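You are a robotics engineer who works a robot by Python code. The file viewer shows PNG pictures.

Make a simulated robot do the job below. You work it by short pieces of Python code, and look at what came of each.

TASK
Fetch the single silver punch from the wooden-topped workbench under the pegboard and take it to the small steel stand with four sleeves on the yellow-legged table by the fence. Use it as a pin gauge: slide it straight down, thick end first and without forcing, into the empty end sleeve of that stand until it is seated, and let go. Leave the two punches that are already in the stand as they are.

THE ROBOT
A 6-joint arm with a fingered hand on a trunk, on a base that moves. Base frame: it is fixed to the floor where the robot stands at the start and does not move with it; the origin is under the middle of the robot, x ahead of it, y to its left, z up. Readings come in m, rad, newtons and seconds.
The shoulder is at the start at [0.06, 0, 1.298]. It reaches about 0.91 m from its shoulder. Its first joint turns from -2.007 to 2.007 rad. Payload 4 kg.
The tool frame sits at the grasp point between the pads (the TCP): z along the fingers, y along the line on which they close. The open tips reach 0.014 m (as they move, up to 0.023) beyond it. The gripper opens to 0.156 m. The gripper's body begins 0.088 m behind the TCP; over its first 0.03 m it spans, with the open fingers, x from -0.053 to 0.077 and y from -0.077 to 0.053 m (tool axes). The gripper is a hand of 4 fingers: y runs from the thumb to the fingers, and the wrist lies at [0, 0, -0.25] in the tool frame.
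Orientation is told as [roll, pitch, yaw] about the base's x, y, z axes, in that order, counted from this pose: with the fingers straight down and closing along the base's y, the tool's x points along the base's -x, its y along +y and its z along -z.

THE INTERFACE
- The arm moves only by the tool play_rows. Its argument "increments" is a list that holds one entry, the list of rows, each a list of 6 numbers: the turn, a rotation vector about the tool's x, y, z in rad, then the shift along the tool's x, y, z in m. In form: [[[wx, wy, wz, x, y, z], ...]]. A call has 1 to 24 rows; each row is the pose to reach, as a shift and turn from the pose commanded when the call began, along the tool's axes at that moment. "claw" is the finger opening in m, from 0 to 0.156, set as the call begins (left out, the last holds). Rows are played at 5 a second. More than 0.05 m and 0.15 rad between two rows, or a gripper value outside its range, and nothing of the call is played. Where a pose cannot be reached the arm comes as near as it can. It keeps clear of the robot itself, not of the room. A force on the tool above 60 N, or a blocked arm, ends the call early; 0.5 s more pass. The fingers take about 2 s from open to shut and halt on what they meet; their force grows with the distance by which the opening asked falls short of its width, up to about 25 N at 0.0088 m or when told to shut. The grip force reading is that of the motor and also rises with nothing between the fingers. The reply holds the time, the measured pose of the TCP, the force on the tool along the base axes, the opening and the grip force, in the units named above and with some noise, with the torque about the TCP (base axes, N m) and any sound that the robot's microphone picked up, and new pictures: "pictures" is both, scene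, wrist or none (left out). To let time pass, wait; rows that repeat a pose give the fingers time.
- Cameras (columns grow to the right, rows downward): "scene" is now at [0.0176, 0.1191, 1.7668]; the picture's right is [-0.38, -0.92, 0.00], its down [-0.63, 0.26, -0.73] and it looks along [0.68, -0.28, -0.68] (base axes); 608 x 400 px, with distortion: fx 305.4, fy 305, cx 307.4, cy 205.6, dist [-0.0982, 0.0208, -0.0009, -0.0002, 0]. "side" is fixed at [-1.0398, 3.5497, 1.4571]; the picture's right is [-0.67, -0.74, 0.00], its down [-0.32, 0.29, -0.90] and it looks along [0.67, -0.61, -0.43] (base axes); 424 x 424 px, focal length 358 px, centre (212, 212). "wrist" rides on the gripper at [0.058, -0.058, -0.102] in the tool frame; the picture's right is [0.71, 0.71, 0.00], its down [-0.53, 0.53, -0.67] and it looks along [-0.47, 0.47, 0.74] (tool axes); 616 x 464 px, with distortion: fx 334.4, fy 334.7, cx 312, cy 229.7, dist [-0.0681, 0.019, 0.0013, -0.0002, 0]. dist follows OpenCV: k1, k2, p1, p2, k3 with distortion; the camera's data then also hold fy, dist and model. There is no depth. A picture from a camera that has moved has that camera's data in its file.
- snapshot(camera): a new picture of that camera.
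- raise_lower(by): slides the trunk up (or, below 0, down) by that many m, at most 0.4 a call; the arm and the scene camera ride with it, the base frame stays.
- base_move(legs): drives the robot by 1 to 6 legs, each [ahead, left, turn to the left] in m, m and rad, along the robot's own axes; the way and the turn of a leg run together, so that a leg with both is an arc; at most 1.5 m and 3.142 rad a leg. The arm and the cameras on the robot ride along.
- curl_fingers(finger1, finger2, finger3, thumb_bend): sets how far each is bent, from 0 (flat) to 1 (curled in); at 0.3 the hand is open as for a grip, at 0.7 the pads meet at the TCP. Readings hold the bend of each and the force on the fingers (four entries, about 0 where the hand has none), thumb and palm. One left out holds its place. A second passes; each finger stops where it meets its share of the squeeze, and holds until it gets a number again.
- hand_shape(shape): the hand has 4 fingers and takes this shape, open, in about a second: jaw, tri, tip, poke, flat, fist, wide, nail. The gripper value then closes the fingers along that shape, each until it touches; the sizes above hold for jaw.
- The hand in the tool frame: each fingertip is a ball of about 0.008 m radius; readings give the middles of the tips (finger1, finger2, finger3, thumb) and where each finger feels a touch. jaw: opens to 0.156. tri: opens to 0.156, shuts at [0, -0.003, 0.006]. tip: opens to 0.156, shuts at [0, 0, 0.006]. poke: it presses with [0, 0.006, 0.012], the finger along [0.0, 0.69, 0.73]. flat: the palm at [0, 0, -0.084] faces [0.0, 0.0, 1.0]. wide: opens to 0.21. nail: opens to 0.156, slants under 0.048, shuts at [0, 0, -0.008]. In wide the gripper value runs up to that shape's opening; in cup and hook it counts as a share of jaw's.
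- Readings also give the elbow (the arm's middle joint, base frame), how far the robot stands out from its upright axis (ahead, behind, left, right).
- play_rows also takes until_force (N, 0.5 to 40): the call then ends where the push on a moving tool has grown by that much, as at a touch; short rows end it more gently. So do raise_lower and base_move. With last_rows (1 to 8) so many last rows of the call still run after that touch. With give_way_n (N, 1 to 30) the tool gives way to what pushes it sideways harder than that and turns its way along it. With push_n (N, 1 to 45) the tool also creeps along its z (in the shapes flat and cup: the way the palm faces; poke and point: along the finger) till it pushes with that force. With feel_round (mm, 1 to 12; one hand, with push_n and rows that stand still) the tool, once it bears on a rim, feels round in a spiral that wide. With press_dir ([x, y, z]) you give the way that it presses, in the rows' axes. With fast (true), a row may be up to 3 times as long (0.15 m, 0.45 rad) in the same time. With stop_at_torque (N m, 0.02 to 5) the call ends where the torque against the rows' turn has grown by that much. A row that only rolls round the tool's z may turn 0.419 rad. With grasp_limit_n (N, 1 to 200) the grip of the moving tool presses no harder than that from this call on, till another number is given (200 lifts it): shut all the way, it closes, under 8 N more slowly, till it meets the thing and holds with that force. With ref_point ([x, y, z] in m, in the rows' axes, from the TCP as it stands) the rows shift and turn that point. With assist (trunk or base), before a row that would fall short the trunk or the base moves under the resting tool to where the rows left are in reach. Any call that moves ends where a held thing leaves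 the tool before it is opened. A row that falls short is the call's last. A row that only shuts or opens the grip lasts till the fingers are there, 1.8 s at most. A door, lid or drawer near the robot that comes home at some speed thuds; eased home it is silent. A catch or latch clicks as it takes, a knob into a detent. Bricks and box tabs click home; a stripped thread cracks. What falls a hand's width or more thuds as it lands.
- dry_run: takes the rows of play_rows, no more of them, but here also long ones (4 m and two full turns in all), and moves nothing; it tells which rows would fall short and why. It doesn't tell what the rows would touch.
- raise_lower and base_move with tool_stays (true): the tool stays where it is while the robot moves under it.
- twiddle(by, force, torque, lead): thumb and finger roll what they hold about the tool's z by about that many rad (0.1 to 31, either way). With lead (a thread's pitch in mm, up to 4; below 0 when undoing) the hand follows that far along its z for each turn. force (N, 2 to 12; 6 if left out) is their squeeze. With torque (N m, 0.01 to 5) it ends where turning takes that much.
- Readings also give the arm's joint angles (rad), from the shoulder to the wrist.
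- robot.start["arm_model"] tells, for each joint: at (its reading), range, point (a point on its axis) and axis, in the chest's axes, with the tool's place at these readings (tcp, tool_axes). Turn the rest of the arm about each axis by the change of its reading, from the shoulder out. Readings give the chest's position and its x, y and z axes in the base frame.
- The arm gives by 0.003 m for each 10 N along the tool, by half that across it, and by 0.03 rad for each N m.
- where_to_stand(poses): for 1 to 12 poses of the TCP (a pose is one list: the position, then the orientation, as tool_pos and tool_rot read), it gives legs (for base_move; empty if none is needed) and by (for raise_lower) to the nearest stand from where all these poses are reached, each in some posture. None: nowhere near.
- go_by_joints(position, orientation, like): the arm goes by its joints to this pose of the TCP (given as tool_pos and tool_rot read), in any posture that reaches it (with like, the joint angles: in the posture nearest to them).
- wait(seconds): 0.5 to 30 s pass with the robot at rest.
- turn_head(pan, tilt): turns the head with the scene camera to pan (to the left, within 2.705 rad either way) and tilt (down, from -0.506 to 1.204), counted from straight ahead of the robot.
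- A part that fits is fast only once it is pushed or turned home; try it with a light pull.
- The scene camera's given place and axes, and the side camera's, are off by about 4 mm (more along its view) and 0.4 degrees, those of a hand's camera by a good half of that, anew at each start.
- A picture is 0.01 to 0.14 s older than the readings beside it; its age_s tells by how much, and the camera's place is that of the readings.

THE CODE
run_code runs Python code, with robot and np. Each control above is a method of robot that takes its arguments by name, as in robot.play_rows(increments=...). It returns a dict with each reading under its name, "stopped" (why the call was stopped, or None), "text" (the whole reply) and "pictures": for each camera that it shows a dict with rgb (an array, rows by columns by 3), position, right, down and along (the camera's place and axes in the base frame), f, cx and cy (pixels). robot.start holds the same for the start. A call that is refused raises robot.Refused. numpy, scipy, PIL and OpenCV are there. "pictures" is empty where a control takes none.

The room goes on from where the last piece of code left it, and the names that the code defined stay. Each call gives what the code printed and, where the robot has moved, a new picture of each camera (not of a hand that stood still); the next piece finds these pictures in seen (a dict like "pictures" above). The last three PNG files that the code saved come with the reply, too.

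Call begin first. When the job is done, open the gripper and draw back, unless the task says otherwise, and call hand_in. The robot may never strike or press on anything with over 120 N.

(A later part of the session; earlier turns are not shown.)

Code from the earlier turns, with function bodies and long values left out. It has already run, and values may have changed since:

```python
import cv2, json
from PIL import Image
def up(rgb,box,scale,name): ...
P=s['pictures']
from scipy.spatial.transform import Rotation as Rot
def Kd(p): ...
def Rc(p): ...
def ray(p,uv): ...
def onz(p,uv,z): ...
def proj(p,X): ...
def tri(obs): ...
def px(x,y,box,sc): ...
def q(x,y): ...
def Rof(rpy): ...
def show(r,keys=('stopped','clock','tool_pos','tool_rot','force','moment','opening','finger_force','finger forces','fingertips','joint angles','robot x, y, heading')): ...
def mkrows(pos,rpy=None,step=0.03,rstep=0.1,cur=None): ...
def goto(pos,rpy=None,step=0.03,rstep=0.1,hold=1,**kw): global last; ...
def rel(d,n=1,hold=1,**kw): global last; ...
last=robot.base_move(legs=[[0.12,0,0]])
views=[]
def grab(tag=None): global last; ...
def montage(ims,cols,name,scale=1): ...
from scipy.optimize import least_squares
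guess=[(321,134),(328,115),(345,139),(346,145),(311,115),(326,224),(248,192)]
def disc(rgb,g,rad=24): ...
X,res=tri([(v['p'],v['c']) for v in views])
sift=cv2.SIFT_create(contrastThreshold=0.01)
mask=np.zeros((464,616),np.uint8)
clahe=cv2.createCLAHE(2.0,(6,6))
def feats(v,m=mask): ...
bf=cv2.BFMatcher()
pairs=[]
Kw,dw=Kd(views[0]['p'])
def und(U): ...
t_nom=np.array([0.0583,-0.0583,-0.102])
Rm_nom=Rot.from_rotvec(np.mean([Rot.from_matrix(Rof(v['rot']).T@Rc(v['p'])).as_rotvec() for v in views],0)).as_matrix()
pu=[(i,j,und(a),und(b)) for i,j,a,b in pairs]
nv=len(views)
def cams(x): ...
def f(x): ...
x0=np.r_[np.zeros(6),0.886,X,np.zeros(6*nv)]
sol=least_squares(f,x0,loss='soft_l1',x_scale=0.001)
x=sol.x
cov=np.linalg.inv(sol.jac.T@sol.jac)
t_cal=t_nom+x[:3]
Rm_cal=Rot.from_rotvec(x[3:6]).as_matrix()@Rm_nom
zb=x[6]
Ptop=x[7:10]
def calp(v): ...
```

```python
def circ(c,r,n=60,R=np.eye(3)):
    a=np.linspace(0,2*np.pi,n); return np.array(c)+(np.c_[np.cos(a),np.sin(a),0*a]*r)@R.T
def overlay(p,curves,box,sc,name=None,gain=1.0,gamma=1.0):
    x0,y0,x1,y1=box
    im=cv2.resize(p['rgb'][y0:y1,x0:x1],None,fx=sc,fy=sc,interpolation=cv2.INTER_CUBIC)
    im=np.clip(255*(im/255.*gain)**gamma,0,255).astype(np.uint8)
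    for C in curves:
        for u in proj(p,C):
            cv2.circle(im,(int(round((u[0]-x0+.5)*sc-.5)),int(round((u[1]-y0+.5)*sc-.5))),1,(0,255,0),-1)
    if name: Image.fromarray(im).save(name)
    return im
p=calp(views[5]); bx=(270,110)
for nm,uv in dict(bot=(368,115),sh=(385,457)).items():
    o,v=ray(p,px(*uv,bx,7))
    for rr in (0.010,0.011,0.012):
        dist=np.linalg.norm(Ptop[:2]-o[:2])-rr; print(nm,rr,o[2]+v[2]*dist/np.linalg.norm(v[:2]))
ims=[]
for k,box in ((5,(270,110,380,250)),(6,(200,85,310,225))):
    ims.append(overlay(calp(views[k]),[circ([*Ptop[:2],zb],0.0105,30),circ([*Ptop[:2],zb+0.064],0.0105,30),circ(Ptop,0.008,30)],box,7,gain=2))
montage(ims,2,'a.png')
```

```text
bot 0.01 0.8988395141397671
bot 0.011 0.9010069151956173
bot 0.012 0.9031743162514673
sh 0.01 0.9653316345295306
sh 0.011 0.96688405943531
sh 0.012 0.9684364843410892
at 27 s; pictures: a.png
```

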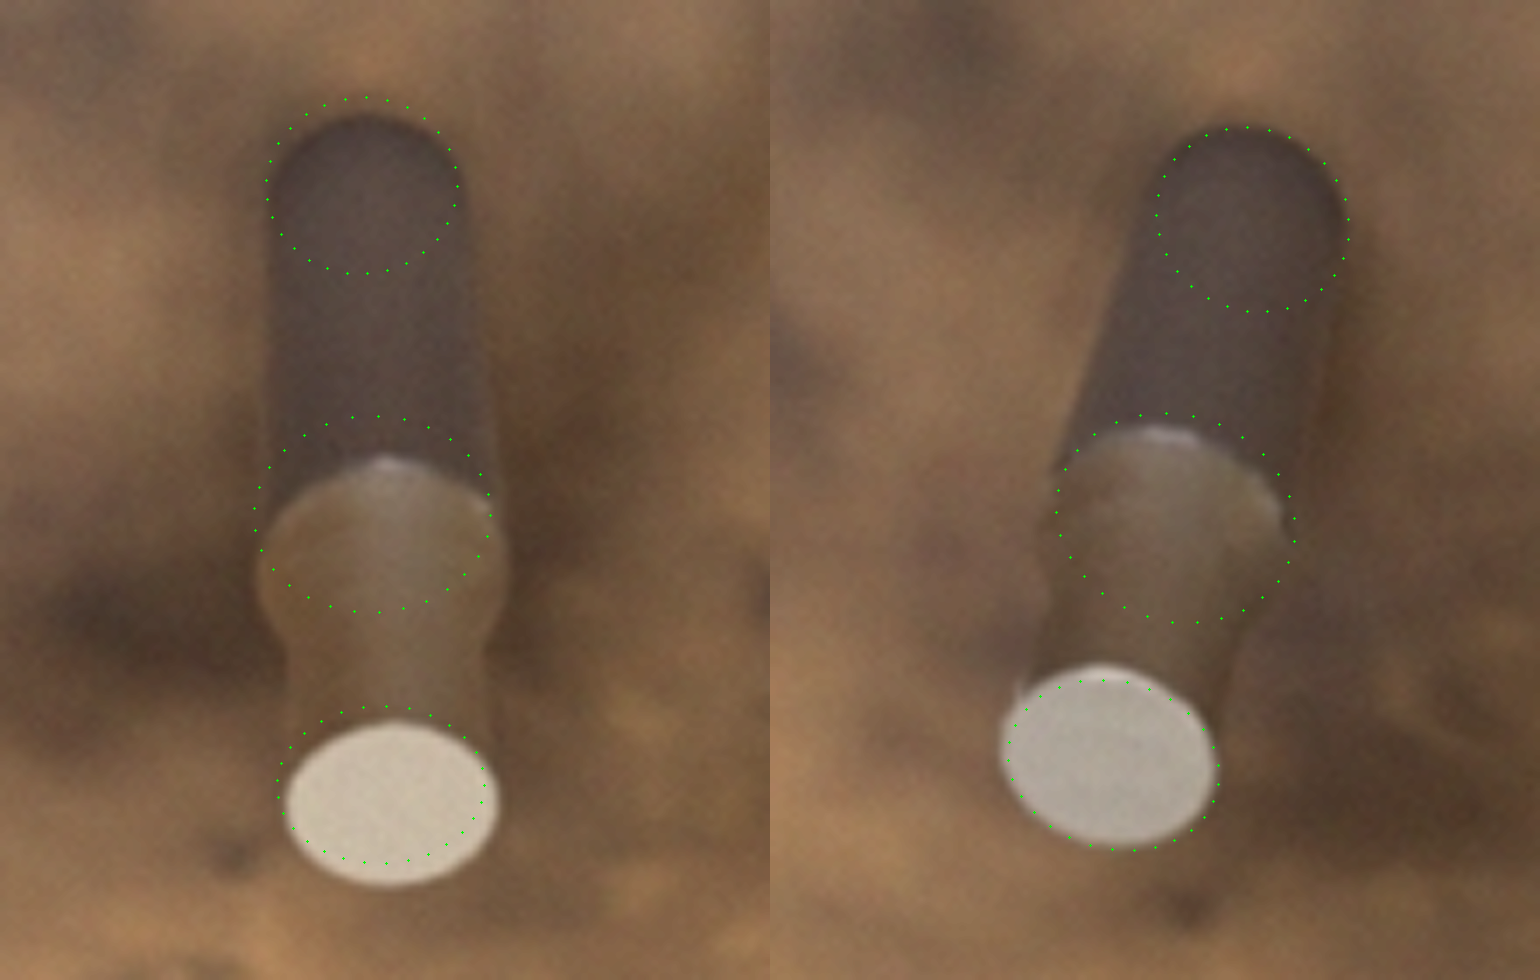

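```python
sp=P['side']; bx=(40,260)
zt=0.812
c1=onz(sp,px(274,712,bx,7),zt+0.008);c2=onz(sp,px(752,372,bx,7),zt+0.008);c3=onz(sp,px(154,611,bx,7),zt+0.008)
print(c1,c2,c3,np.linalg.norm(c2-c1),np.linalg.norm(c3-c1))
mid=c2+(c3-c1)/2; mid0=(c1+c3)/2; ax=(c2-c1)/np.linalg.norm(c2-c1); n=np.array([-ax[1],ax[0],0])
def onplane(uv):
    o,v=ray(sp,px(*uv,bx,7)); return o+v*((mid0-o)@n)/(v@n)
for nm,uv in dict(s1=(277,518),s2=(401,437),s3=(516,367),s4=(620,295),top3=(492,212),top4=(600,147),sh3=(499,283),sh4=(610,213)).items(): print(nm,onplane(uv))
```

```text
[-0.423   3.3838  0.82  ] [-0.3922  3.1867  0.82  ] [-0.3568  3.3955  0.82  ] 0.1994657757256956 0.0672870970654368
s1 [-0.3852  3.3598  0.8576]
s2 [-0.378   3.3132  0.8578]
s3 [-0.3707  3.2668  0.8558]
s4 [-0.3635  3.221   0.8576]
top3 [-0.3707  3.2669  0.9232]
top4 [-0.3636  3.2214  0.9235]
sh3 [-0.3709  3.2684  0.8939]
sh4 [-0.3635  3.2208  0.8944]
at 27 s; pictures: none, as the robot has not moved
```

```python
goto([0.7016,-0.1186,1.04],[0,0,0],hold=8,claw=0.022); show(last)
v=grab(); show(last); vclosed=v
goto([0.7016,-0.1186,1.04],[0,0,0],hold=5,claw=0.05); show(last)
up(vclosed['p']['rgb'],(0,0,616,464),1.5,'a.png')
```

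```text
stopped : None
clock : 29.0
tool_pos : [0.7024, -0.1178, 1.0396]
tool_rot : [-0.001, -0.003, 0.001]
force : [1.0, 0.2, -0.1]
moment : [-0.04, 0.0, 0.03]
opening : 0.0277
finger_force : 6.7
finger forces : [0.2, 0.1, 0.0, 0.0, 0.0, 0.0]
fingertips : [[0.0141, -0.0005, 0.0037], [0.0005, 0.0145, 0.004], [-0.0138, -0.0003, 0.0039], [-0.0007, -0.0206, 0.0051]]
joint angles : [0.22, 0.785, 0.0, 1.492, -0.002, 0.859, -1.791]
robot x, y, heading : [0.1212, 0.0001, -0.002]
stopped : None
clock : 29.5
tool_pos : [0.7025, -0.1178, 1.0396]
tool_rot : [-0.001, -0.003, 0.001]
force : [0.1, -0.7, 0.7]
moment : [0.02, 0.02, 0.0]
opening : 0.0214
finger_force : 0.0
finger forces : [0.1, 0.0, 0.0, 0.0, 0.0, 0.0]
fingertips : [[0.0154, -0.0008, 0.005], [-0.0008, 0.0146, 0.0052], [-0.0148, -0.0012, 0.0053], [0.0007, -0.0183, 0.0042]]
joint angles : [0.22, 0.785, 0.0, 1.492, -0.002, 0.859, -1.791]
robot x, y, heading : [0.1212, 0.0001, -0.002]
stopped : None
clock : 30.8
tool_pos : [0.7017, -0.1169, 1.0403]
tool_rot : [-0.001, 0.003, 0.001]
force : [0.3, 0.1, 0.0]
moment : [0.0, -0.02, -0.02]
opening : 0.05
finger_force : 0.0
finger forces : [0.0, 0.0, 0.0, 0.1, 0.0, 0.0]
fingertips : [[0.0327, -0.0004, 0.0066], [0.0008, 0.0333, 0.0063], [-0.0331, 0.0003, 0.0058], [-0.0008, -0.0326, 0.006]]
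joint angles : [0.222, 0.791, 0.0, 1.485, 0.0, 0.871, -1.792]
robot x, y, heading : [0.1212, 0.0001, -0.002]
at 31 s; pictures: scene, wrist, side, a.png
```

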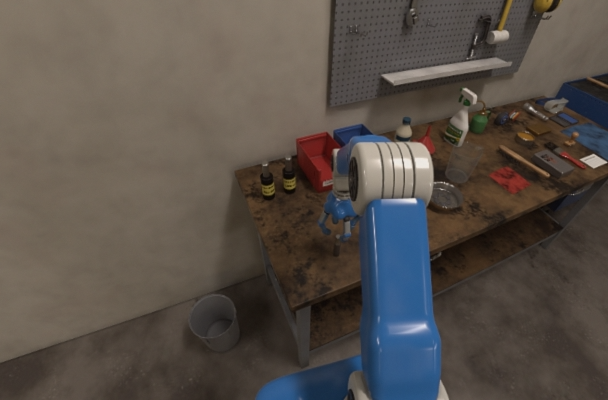

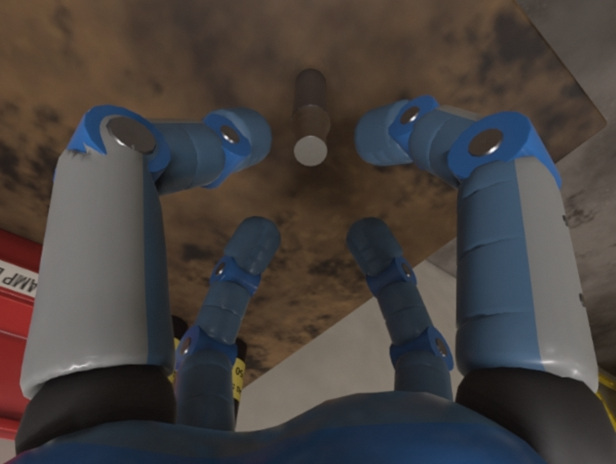

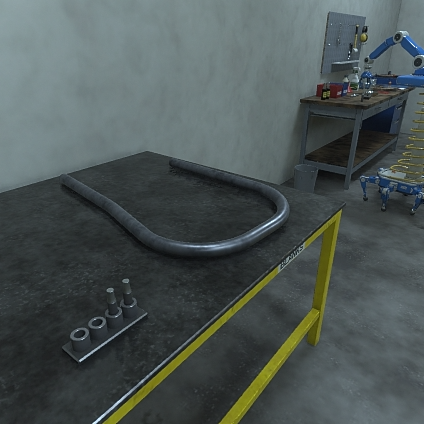

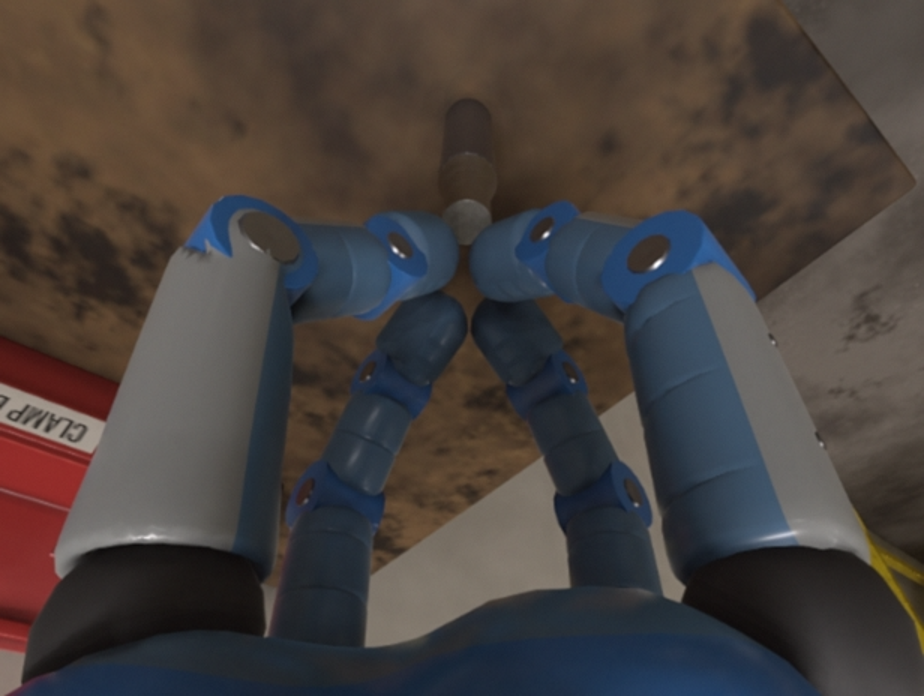

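```python
goto([0.7016,-0.1186,1.0],[0,0,0],step=0.015,until_force=4); v=grab(); 
e=cv2.fitEllipse(disc(v['p']['rgb'],tuple(int(a) for a in proj(calp(v),Ptop)[0]),34).astype(np.float32)); print(e, proj(calp(v),Ptop), onz(calp(v),e[0],Ptop[2]), v['pos'],v['rot'])
up(v['p']['rgb'],(160,50,460,350),3,'a.png')
```

```text
((312.5155029296875, 201.56463623046875), (33.399906158447266, 40.50078582763672), 88.10567474365234) [[312.0974 202.0871]] [ 0.7013 -0.1186  0.9962] [ 0.7014 -0.1189  1.0004] [-0.001  0.003  0.001]
at 34 s; pictures: scene, wrist, side, a.png
```

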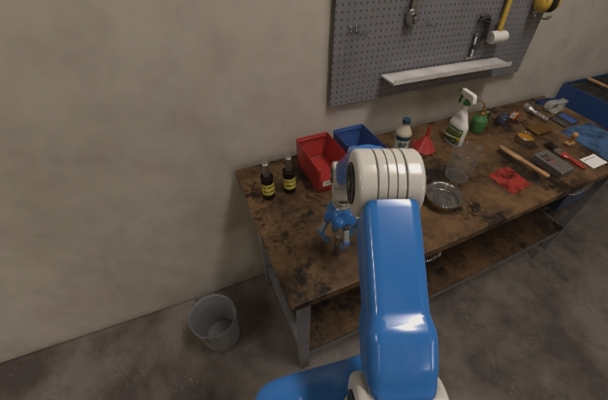

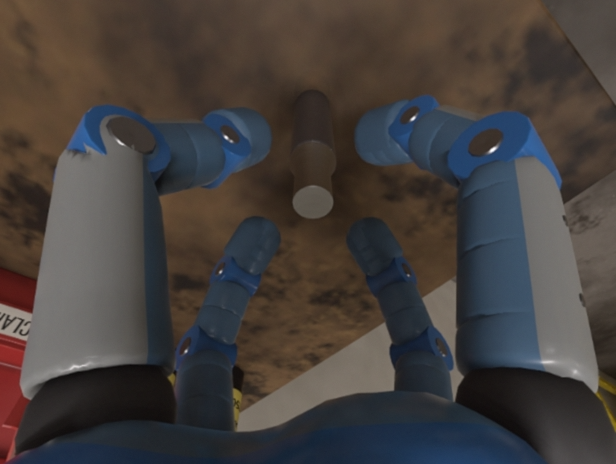

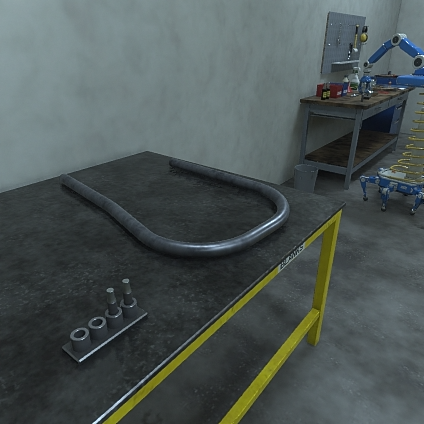

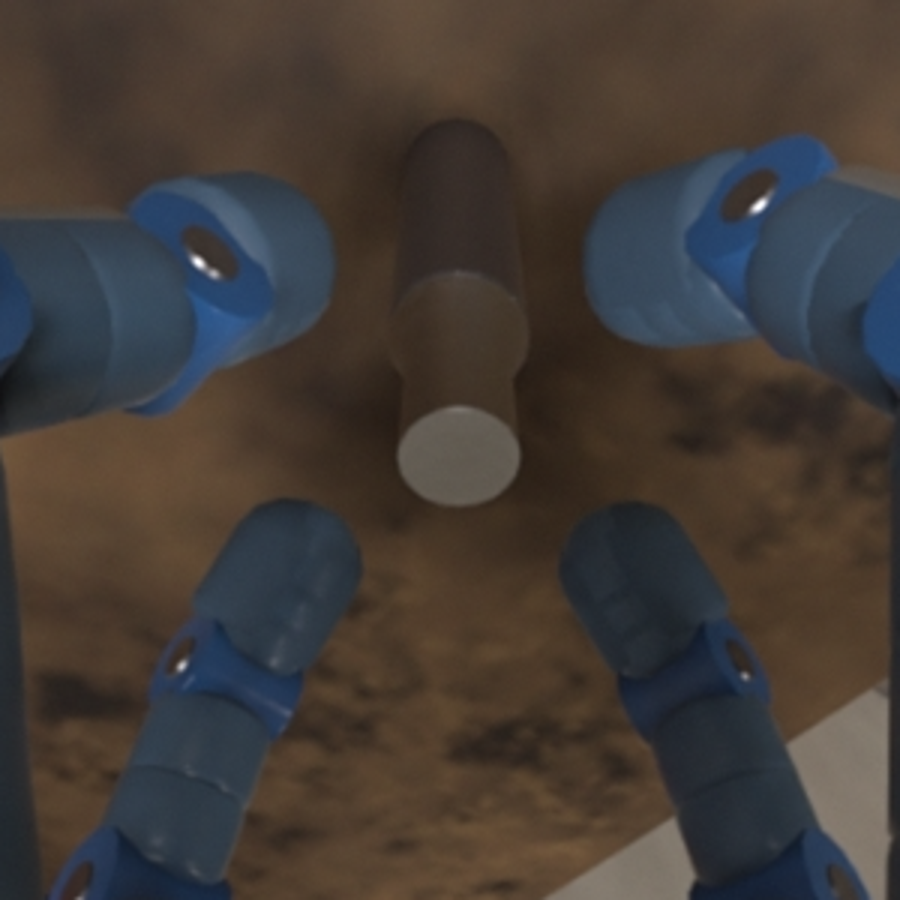

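```python
goto([0.7014,-0.1186,0.958],[0,0,0],step=0.012,until_force=4); show(last)
rel([0,0,0],hold=4,claw=0.034)
v=grab(); show(last); vpre=v
overlay(calp(v),[circ([*Ptop[:2],zb],0.011,30),circ([*Ptop[:2],zb+0.068],0.011,30),circ(Ptop,0.008,30)],(200,80,420,340),4,'a.png',gain=1.5)
```

```text
stopped : None
clock : 35.8
tool_pos : [0.7023, -0.1188, 0.9583]
tool_rot : [0.007, -0.005, -0.005]
force : [0.8, -0.1, -0.7]
moment : [-0.04, -0.02, 0.0]
opening : 0.05
finger_force : 0.1
finger forces : [0.1, 0.1, 0.0, 0.0, 0.0, 0.1]
fingertips : [[0.0327, -0.0004, 0.0066], [0.0008, 0.0333, 0.0063], [-0.0331, 0.0003, 0.0058], [-0.0008, -0.0326, 0.006]]
joint angles : [0.229, 0.958, 0.0, 1.457, 0.012, 0.723, -1.799]
robot x, y, heading : [0.1212, 0.0001, -0.002]
stopped : None
clock : 37.9
tool_pos : [0.702, -0.1185, 0.9582]
tool_rot : [0.007, -0.005, -0.005]
force : [-0.1, -0.2, 0.6]
moment : [0.0, 0.03, 0.01]
opening : 0.033
finger_force : 0.1
finger forces : [0.1, 0.0, 0.1, 0.1, 0.0, 0.0]
fingertips : [[0.0247, -0.0003, 0.0063], [0.0, 0.025, 0.0059], [-0.0245, -0.0003, 0.0059], [-0.0006, -0.0255, 0.0058]]
joint angles : [0.229, 0.958, 0.0, 1.457, 0.012, 0.723, -1.799]
robot x, y, heading : [0.1212, 0.0001, -0.002]
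at 38 s; pictures: scene, wrist, side, a.png
```

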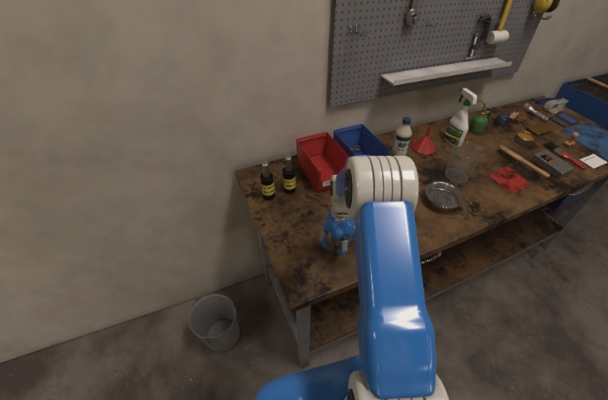

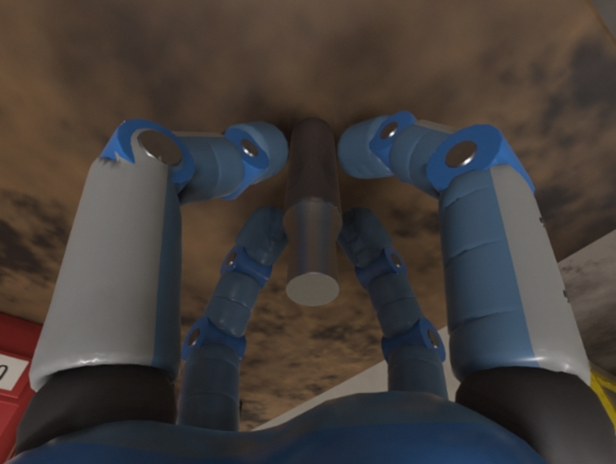

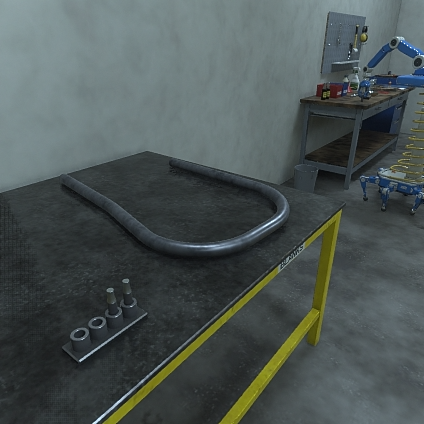

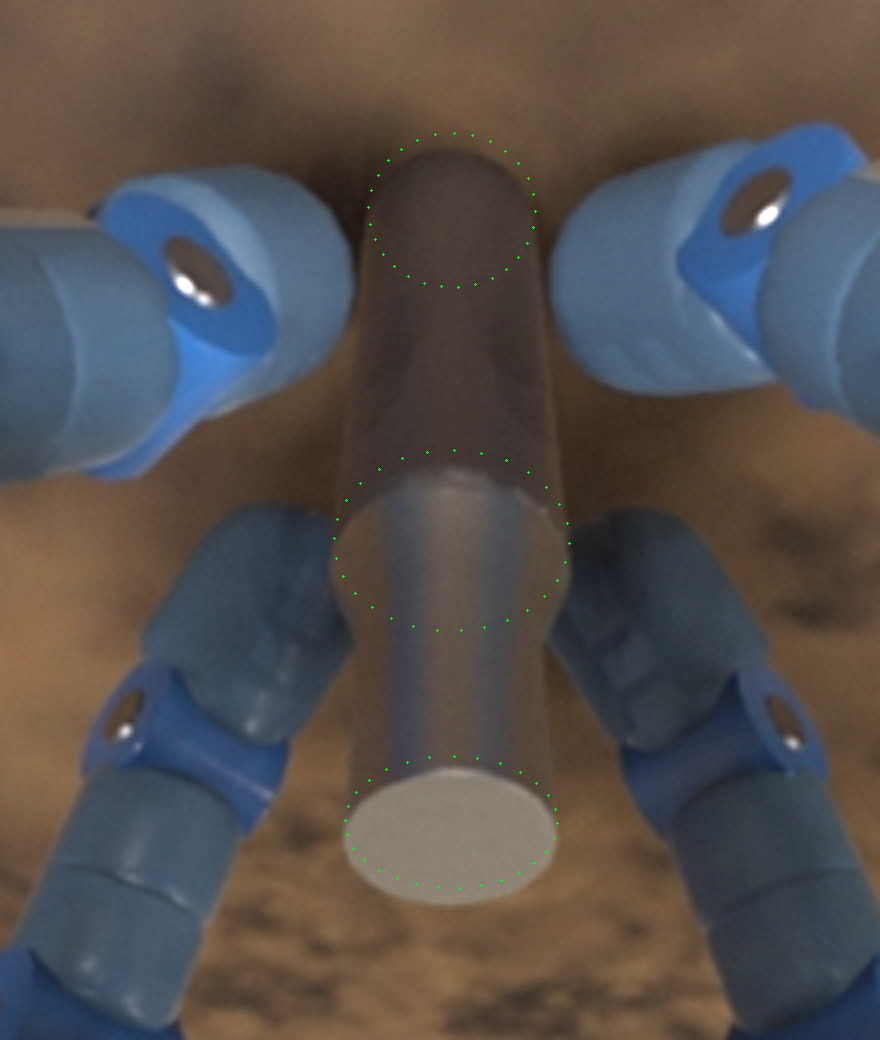

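```python
rel([0,0,0],hold=10,claw=0.0,grasp_limit_n=5); show(last)
v1=grab(); print(last['text'])
up(v1['p']['rgb'],(200,80,420,340),4,'a.png')
```

```text
stopped : None
clock : 40.7
tool_pos : [0.702, -0.1185, 0.9578]
tool_rot : [0.007, -0.005, -0.005]
force : [-0.1, -0.3, 0.0]
moment : [0.01, 0.0, 0.01]
opening : 0.0171
finger_force : 5.0
finger forces : [4.8, 4.6, 5.1, 0.1, 4.7, 0.0]
fingertips : [[0.0174, -0.0005, 0.0062], [0.0004, 0.0169, 0.0061], [-0.0154, 0.0004, 0.0072], [0.0, -0.0164, 0.0064]]
joint angles : [0.229, 0.96, 0.0, 1.457, 0.012, 0.723, -1.801]
robot x, y, heading : [0.1212, 0.0001, -0.002]
clock: 41.2
tool_pos: [0.702, -0.1185, 0.9578]
tool_rot: [0.007, -0.005, -0.005]
force: [-0.6, 0.0, 0.2]
mean force: [-0.35, 0.08, -0.1]
moment: [0.02, 0.0, -0.02]
opening: 0.0171
finger_force: 4.7
shape: jaw
bend: [0.66, 0.66, 0.66, 0.65]
finger forces: [4.7, 4.6, 5.1, 0.1, 4.7, 0.0]
fingertips: [[0.0174, -0.0005, 0.0062], [0.0004, 0.0169, 0.0061], [-0.0154, 0.0004, 0.0072], [0.0, -0.0164, 0.0064]]
touch: [[0.0105, -0.0019, 0.0066], [0.0014, 0.0111, 0.005], [-0.0104, 0.0007, 0.007], [-0.0002, -0.0111, 0.006]]
joint angles: [0.229, 0.96, 0.0, 1.457, 0.012, 0.723, -1.801]
elbow: [0.4469, -0.0612, 1.4465]
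trunk travel left (down, up): [-0.853, 0.137]
robot x, y, heading: [0.1212, 0.0001, -0.002]
stands out: [0.641, 0.321, 0.372, 0.372]
chest position: [0.1206, 0.0004, 1.2975]
chest axes: [[1.0, 0.001, -0.0001], [-0.001, 1.0, 0.0], [0.0001, 0.0, 1.0]]
head pan, tilt: [-0.248, 0.799]
at 41 s; pictures: scene, wrist, side, a.png
```

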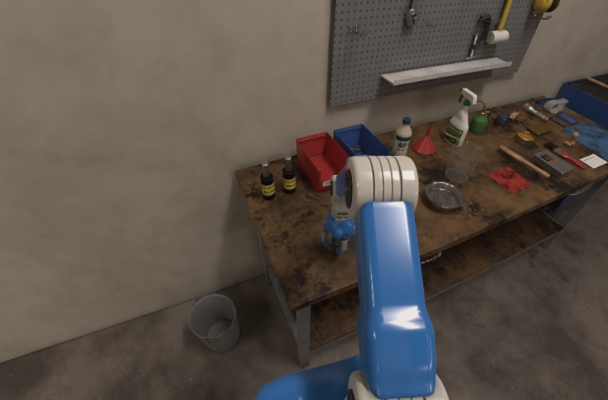

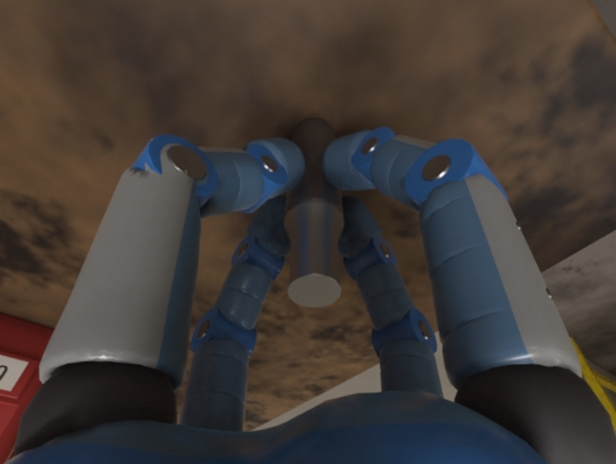

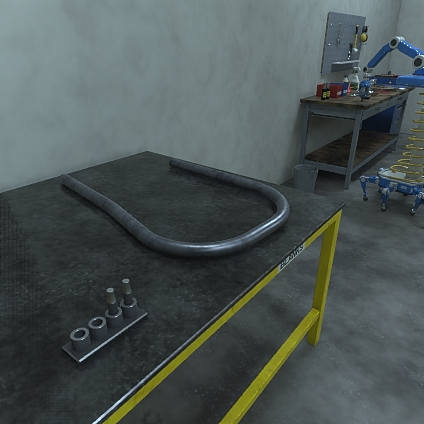

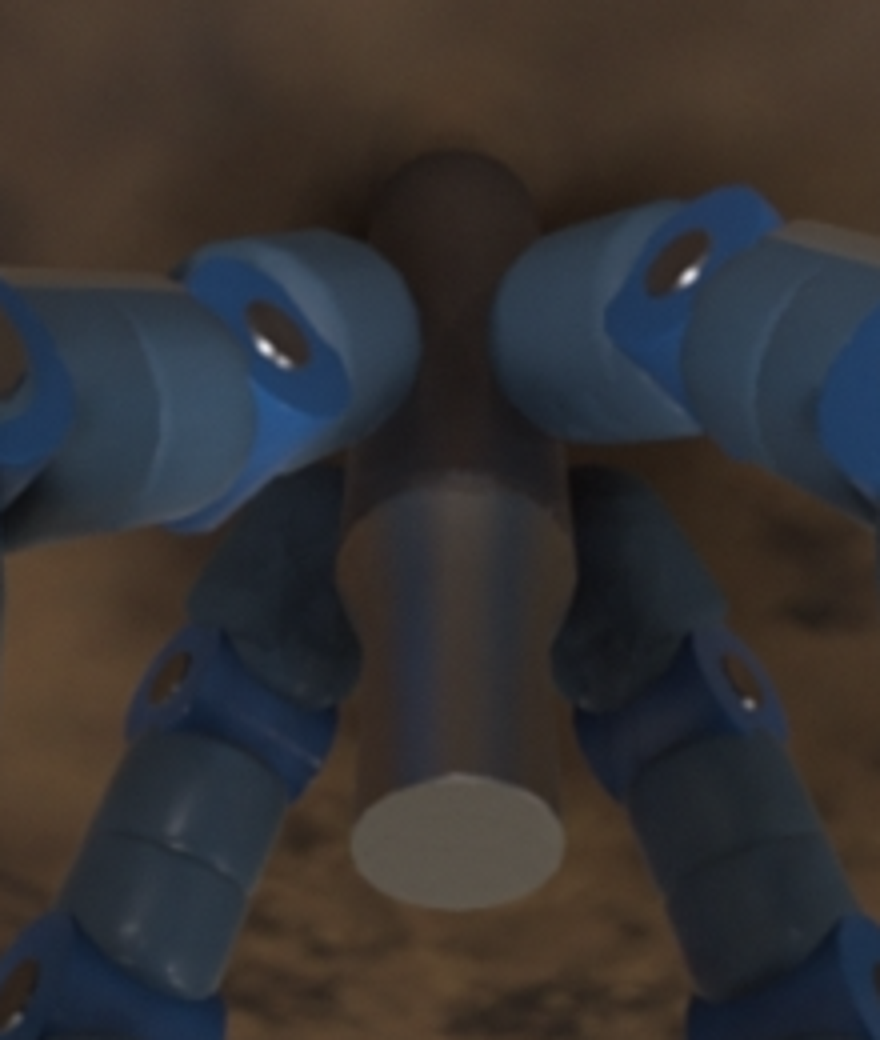

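```python
rel([0,0,0],hold=5,claw=0.0,grasp_limit_n=12); show(last)
v2=grab()
rel([0,0,0.02],n=4,hold=2); 
v3=grab(); last=robot.wait(seconds=1.5); print(last['text'])
montage([overlay(v['p'],[],(240,90,390,330),3.5,gain=1.6) for v in (vpre,v2,v3)],3,'a.png')
```

```text
stopped : None
clock : 43.3
tool_pos : [0.7023, -0.1186, 0.9586]
tool_rot : [0.007, -0.005, -0.005]
force : [-0.1, 0.9, -0.7]
moment : [-0.02, 0.04, -0.02]
opening : 0.0173
finger_force : 12.2
finger forces : [10.5, 10.6, 11.2, 0.0, 11.5, 0.1]
fingertips : [[0.016, 0.0006, 0.0063], [0.0009, 0.016, 0.0069], [-0.0167, 0.0, 0.0059], [0.0, -0.0164, 0.0064]]
joint angles : [0.229, 0.958, 0.0, 1.457, 0.012, 0.723, -1.799]
robot x, y, heading : [0.1212, 0.0001, -0.002]
clock: 47.0
tool_pos: [0.7022, -0.1186, 0.9779]
tool_rot: [0.007, -0.005, -0.005]
force: [0.1, -0.1, -2.1]
mean force: [0.03, 0.03, -2.43]
moment: [0.0, 0.01, 0.0]
opening: 0.0173
finger_force: 11.9
shape: jaw
bend: [0.66, 0.66, 0.66, 0.65]
finger forces: [10.6, 10.8, 11.3, 0.1, 11.4, 0.0]
fingertips: [[0.016, 0.0006, 0.0063], [0.0009, 0.016, 0.0069], [-0.0167, 0.0, 0.0059], [0.0, -0.0164, 0.0064]]
touch: [[0.0104, -0.0014, 0.0056], [0.0003, 0.0111, 0.0064], [-0.0109, 0.0001, 0.0057], [0.0001, -0.0114, 0.0063]]
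joint angles: [0.229, 0.911, 0.0, 1.477, 0.012, 0.75, -1.799]
elbow: [0.442, -0.0574, 1.4615]
trunk travel left (down, up): [-0.853, 0.137]
robot x, y, heading: [0.1212, 0.0001, -0.002]
stands out: [0.641, 0.321, 0.372, 0.372]
chest position: [0.1208, 0.0004, 1.2975]
chest axes: [[1.0, 0.001, -0.0002], [-0.001, 1.0, 0.0], [0.0002, 0.0, 1.0]]
head pan, tilt: [-0.248, 0.799]
at 47 s; pictures: scene, wrist, side, a.png
```

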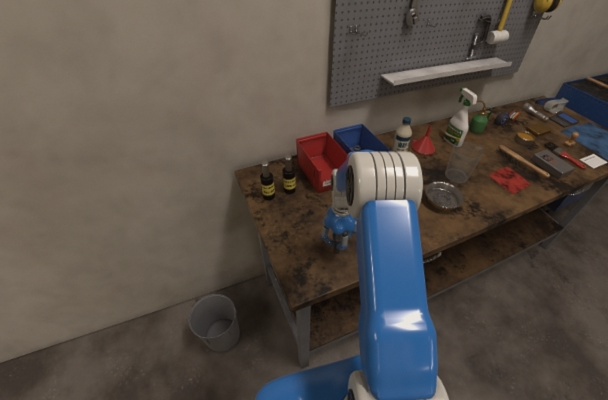

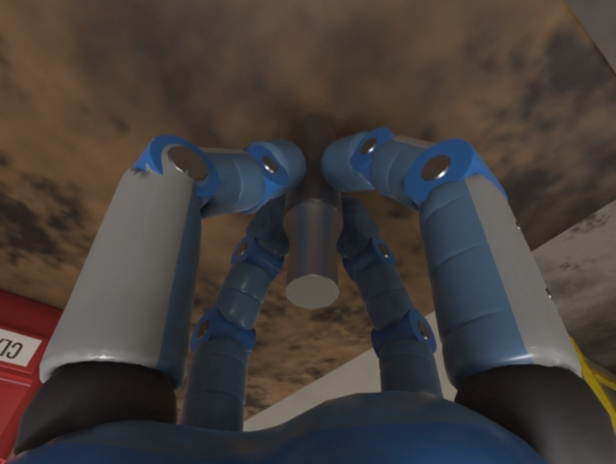

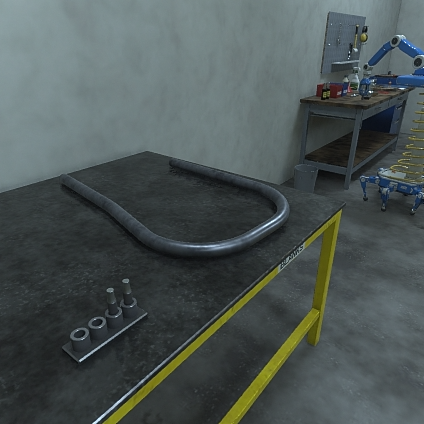

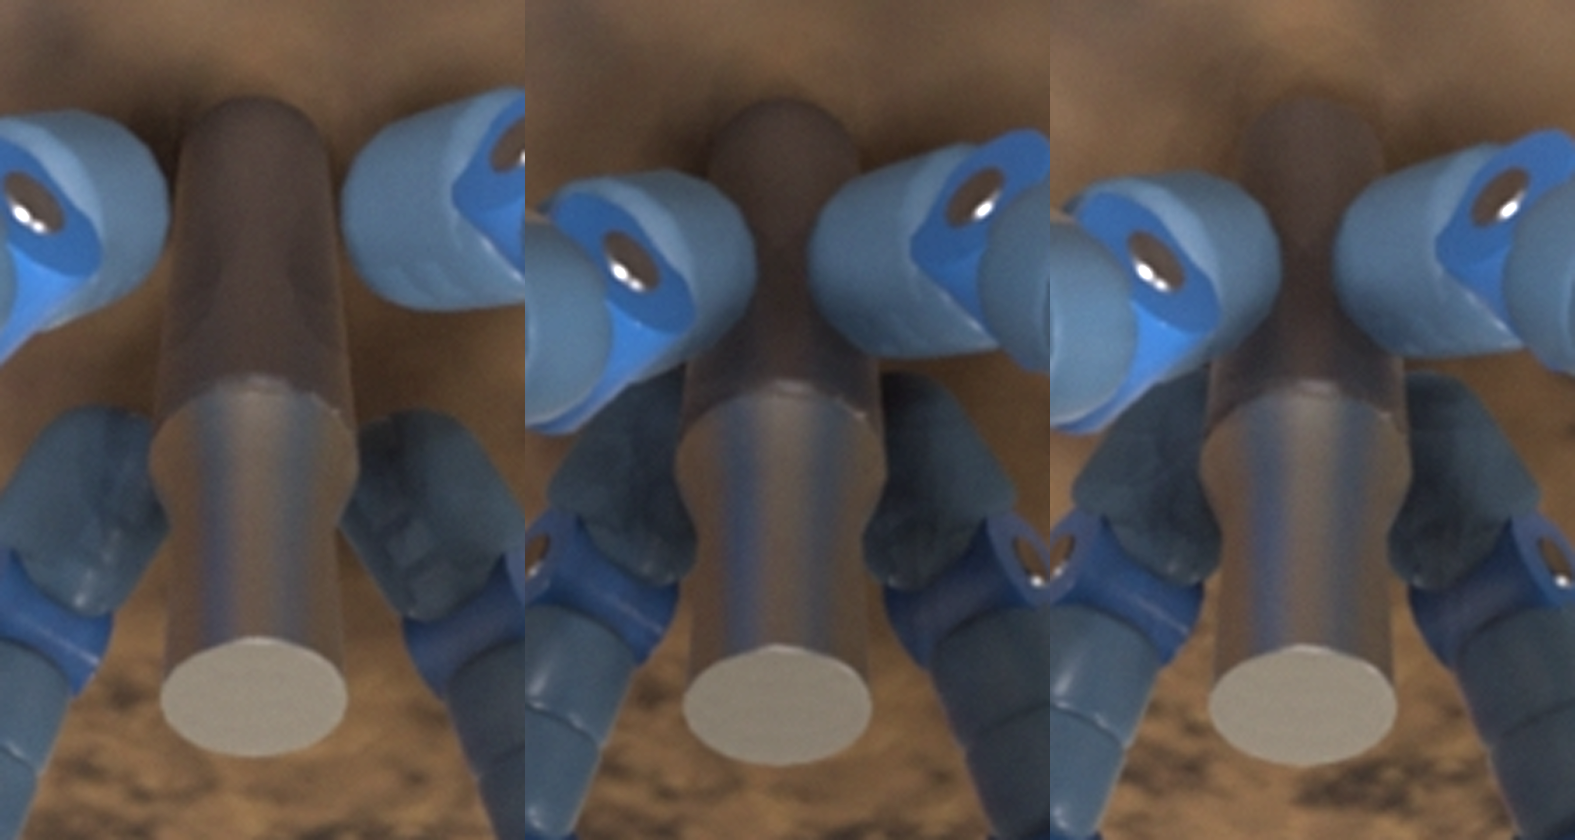

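```python
goto([0.702,-0.1186,1.09],[0,0,0],step=0.02)
goto([0.50,-0.15,1.09],[0,0,0],step=0.025); show(last); print(last['stands out'])
last=robot.turn_head(pan=1.9,tilt=0.8)
def drive(x,y,h,**kw):
    global last
    x0,y0,h0=last['robot x, y, heading']
    d=np.array([[np.cos(h0),np.sin(h0)],[-np.sin(h0),np.cos(h0)]])@np.array([x-x0,y-y0])
    last=robot.base_move(legs=[[float(d[0]),float(d[1]),float(h-h0)]],**kw); return last
drive(-0.25,0.2,0.156); show(last); print(last['stands out'])
```

```text
stopped : None
clock : 51.8
tool_pos : [0.5001, -0.1499, 1.0894]
tool_rot : [0.001, 0.001, -0.001]
force : [-0.2, -1.1, 1.1]
moment : [-0.01, 0.02, -0.01]
opening : 0.0001
finger_force : 12.1
finger forces : [0.0, 0.0, 0.0, 0.0, 0.0, 0.0]
fingertips : [[0.0068, 0.0007, 0.0075], [0.001, 0.0081, 0.0076], [-0.008, 0.0011, 0.0071], [-0.0004, -0.0071, 0.0073]]
joint angles : [0.44, 0.23, 0.0, 2.241, 0.002, 0.672, -2.011]
robot x, y, heading : [0.1212, 0.0001, -0.002]
[0.436, 0.321, 0.372, 0.372]
stopped : None
clock : 60.2
tool_pos : [0.1347, 0.0798, 1.0898]
tool_rot : [0.0, 0.001, 0.158]
force : [-0.8, -0.3, 0.3]
moment : [0.0, -0.01, 0.03]
opening : 0.0001
finger_force : 11.9
finger forces : [0.0, 0.1, 0.0, 0.0, 0.0, 0.0]
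fingertips : [[0.0068, 0.0007, 0.0075], [0.001, 0.0081, 0.0076], [-0.008, 0.0011, 0.0071], [-0.0004, -0.0071, 0.0073]]
joint angles : [0.44, 0.23, 0.0, 2.239, 0.0, 0.672, -2.012]
robot x, y, heading : [-0.2622, 0.1686, 0.163]
[0.434, 0.32, 0.378, 0.372]
at 60 s; pictures: scene, wrist, side
```

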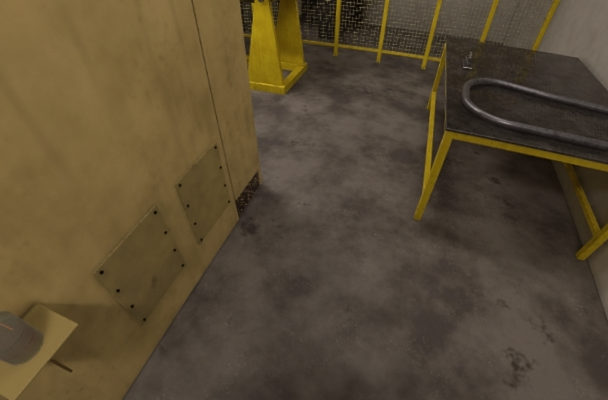

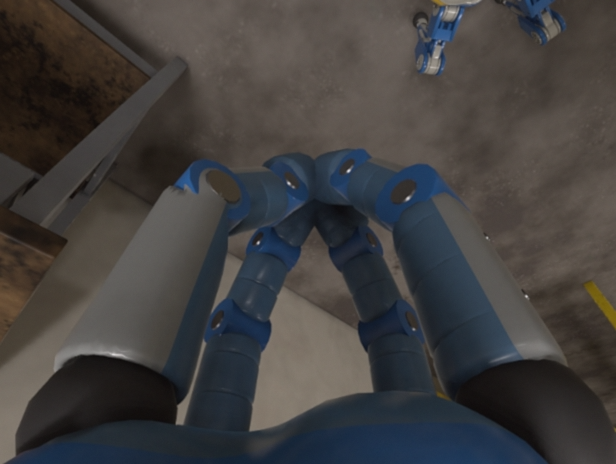

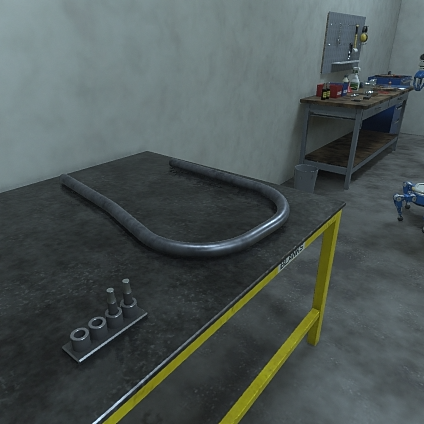

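```python
print(last['text'])
last=robot.turn_head(pan=-0.45,tilt=0.8)
s1=last['pictures']['scene']
up(s1['rgb'],(150,80,450,330),4,'a.png')
up(seen['side']['rgb'],(280,60,424,240),6,'b.png')
```

```text
clock: 60.2
tool_pos: [0.1347, 0.0798, 1.0898]
tool_rot: [0.0, 0.001, 0.158]
force: [-0.8, -0.3, 0.3]
moment: [0.0, -0.01, 0.03]
opening: 0.0001
finger_force: 11.9
shape: jaw
bend: [0.7, 0.69, 0.7, 0.7]
finger forces: [0.0, 0.1, 0.0, 0.0, 0.0, 0.0]
fingertips: [[0.0068, 0.0007, 0.0075], [0.001, 0.0081, 0.0076], [-0.008, 0.0011, 0.0071], [-0.0004, -0.0071, 0.0073]]
joint angles: [0.44, 0.23, 0.0, 2.239, 0.0, 0.672, -2.012]
elbow: [-0.1026, 0.1475, 1.591]
trunk travel left (down, up): [-0.853, 0.137]
robot x, y, heading: [-0.2622, 0.1686, 0.163]
stands out: [0.434, 0.32, 0.378, 0.372]
chest position: [-0.2644, 0.1678, 1.2973]
chest axes: [[0.9873, 0.1588, 0.0006], [-0.1588, 0.9873, -0.0001], [-0.0006, 0.0, 1.0]]
head pan, tilt: [1.902, 0.799]
at 63 s; pictures: scene, wrist, side, a.png, b.png
```

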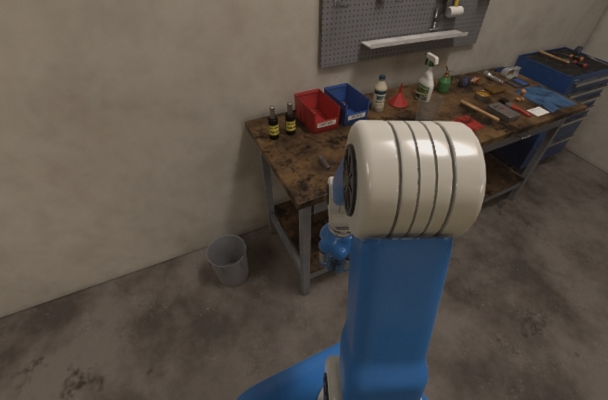

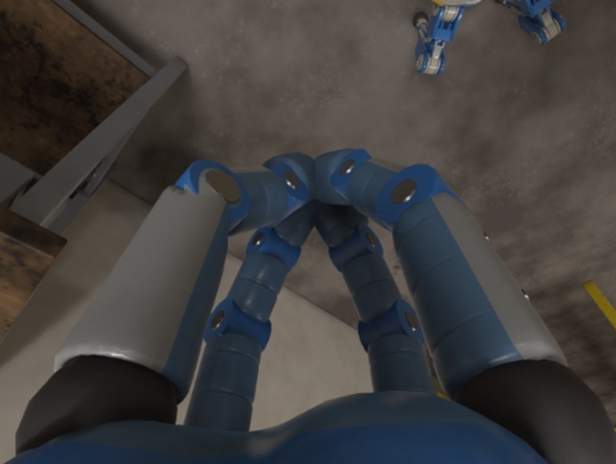

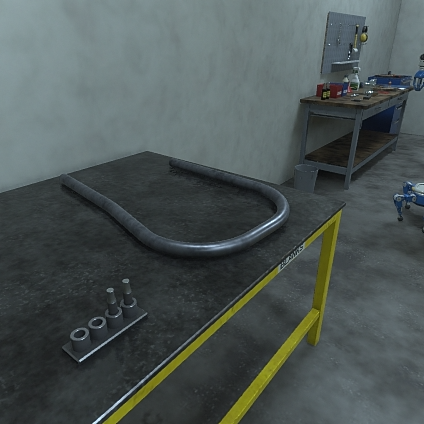

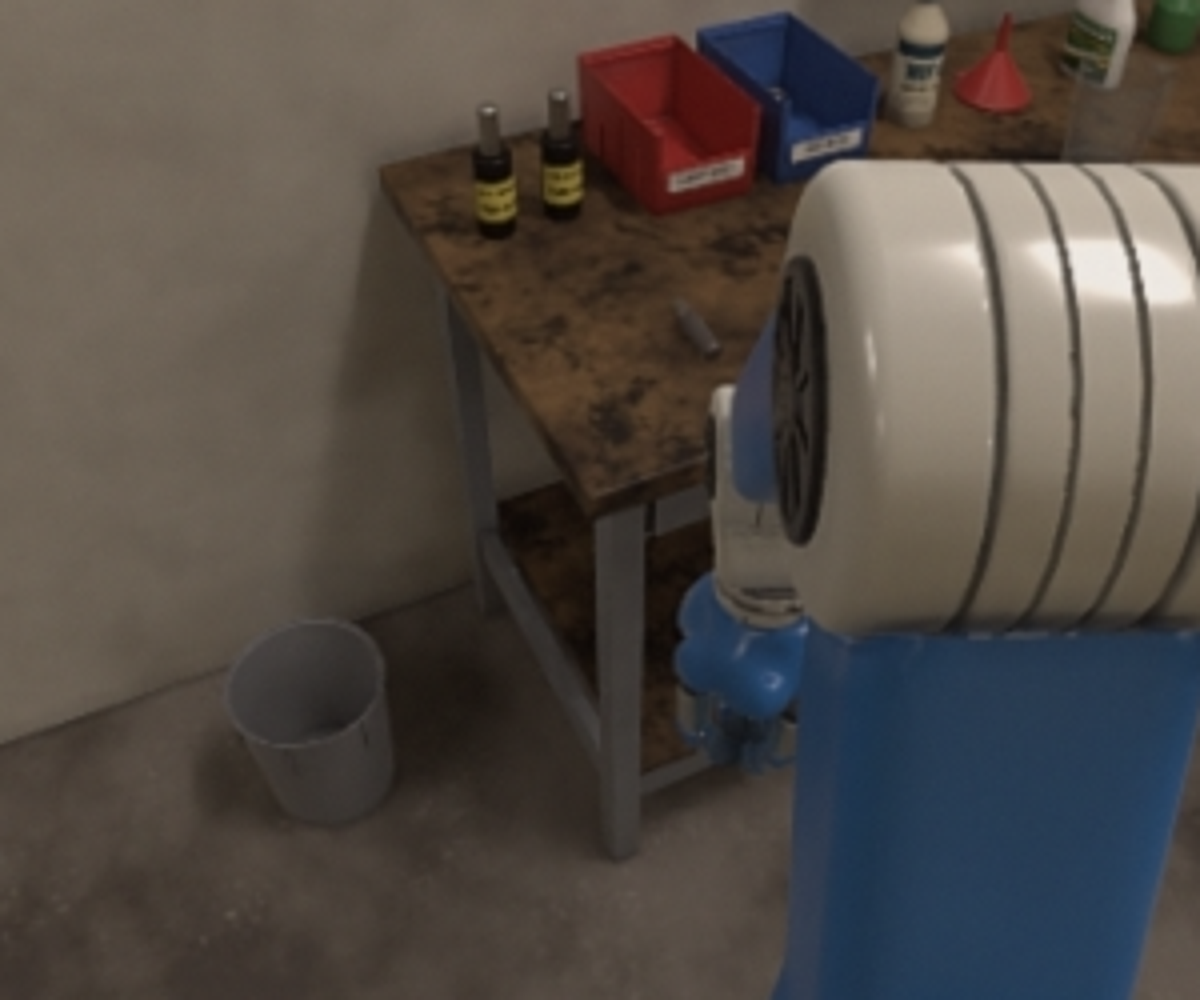

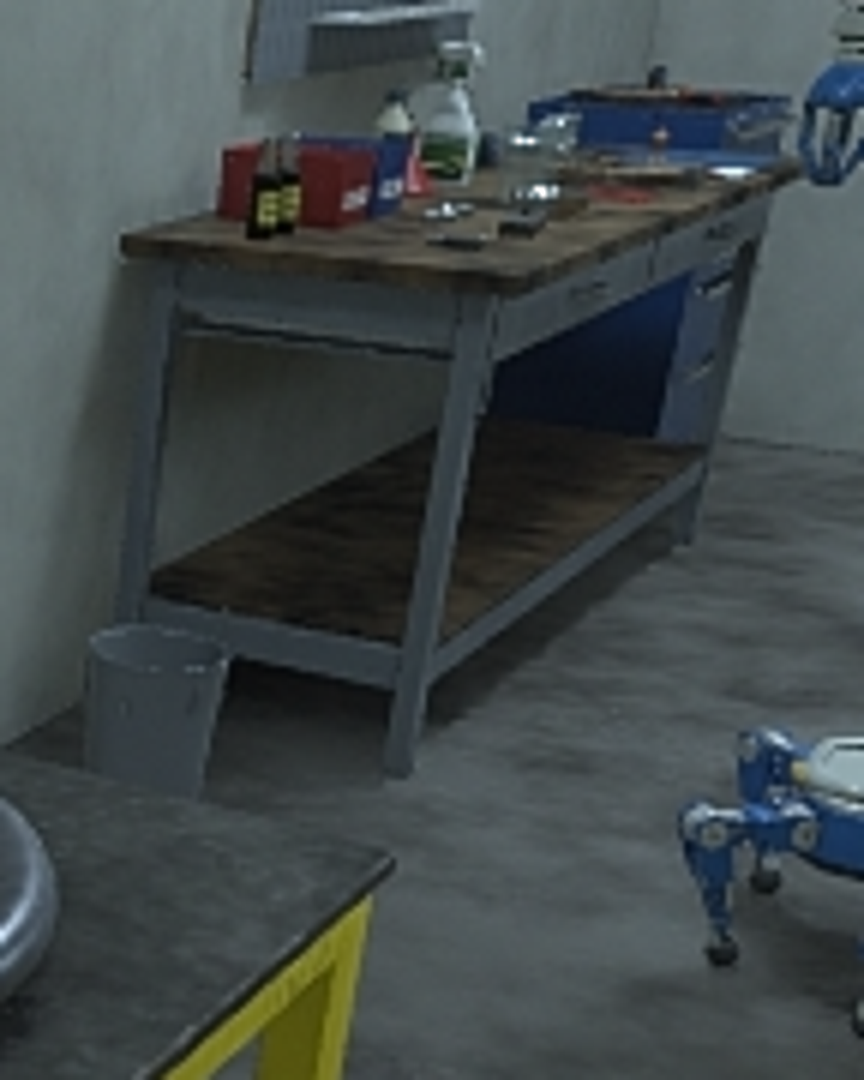

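```python
print(onz(s1,px(712,350,(150,80),4),0.906),onz(s1,px(680,303,(150,80),4),0.906))
drive(0.15,-0.02,0.0); show(last); print(last['stands out'])
last=robot.turn_head(pan=-0.25,tilt=0.85)
goto([0.73,-0.12,1.06],[0,0,0],claw=0.156); show(last)
```

```text
[ 0.7348 -0.1111  0.906 ] [ 0.8284 -0.1043  0.906 ]
stopped : None
clock : 67.9
tool_pos : [0.5066, -0.2119, 1.0892]
tool_rot : [0.001, -0.001, -0.005]
force : [0.4, -0.1, -0.1]
moment : [0.04, -0.02, 0.0]
opening : 0.0001
finger_force : 11.8
finger forces : [0.0, 0.0, 0.1, 0.1, 0.0, 0.0]
fingertips : [[0.0068, 0.0007, 0.0075], [0.001, 0.0081, 0.0076], [-0.008, 0.0011, 0.0071], [-0.0004, -0.0071, 0.0073]]
joint angles : [0.442, 0.23, 0.0, 2.239, 0.0, 0.672, -2.012]
robot x, y, heading : [0.1294, -0.0603, -0.005]
[0.433, 0.326, 0.373, 0.372]
stopped : None
clock : 71.9
tool_pos : [0.7324, -0.1203, 1.0596]
tool_rot : [0.001, 0.001, -0.005]
force : [-0.2, -0.8, 0.3]
moment : [-0.03, 0.02, 0.03]
opening : 0.1543
finger_force : 0.0
finger forces : [0.1, 0.0, 0.0, 0.0, 0.0, 0.1]
fingertips : [[0.0859, -0.0004, 0.006], [0.0001, 0.0858, 0.0061], [-0.0861, 0.0001, 0.0061], [0.0, -0.086, 0.0064]]
joint angles : [0.11, 0.785, 0.0, 1.431, 0.002, 0.927, -1.682]
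robot x, y, heading : [0.1293, -0.0602, -0.005]
at 72 s; pictures: scene, wrist, side
```

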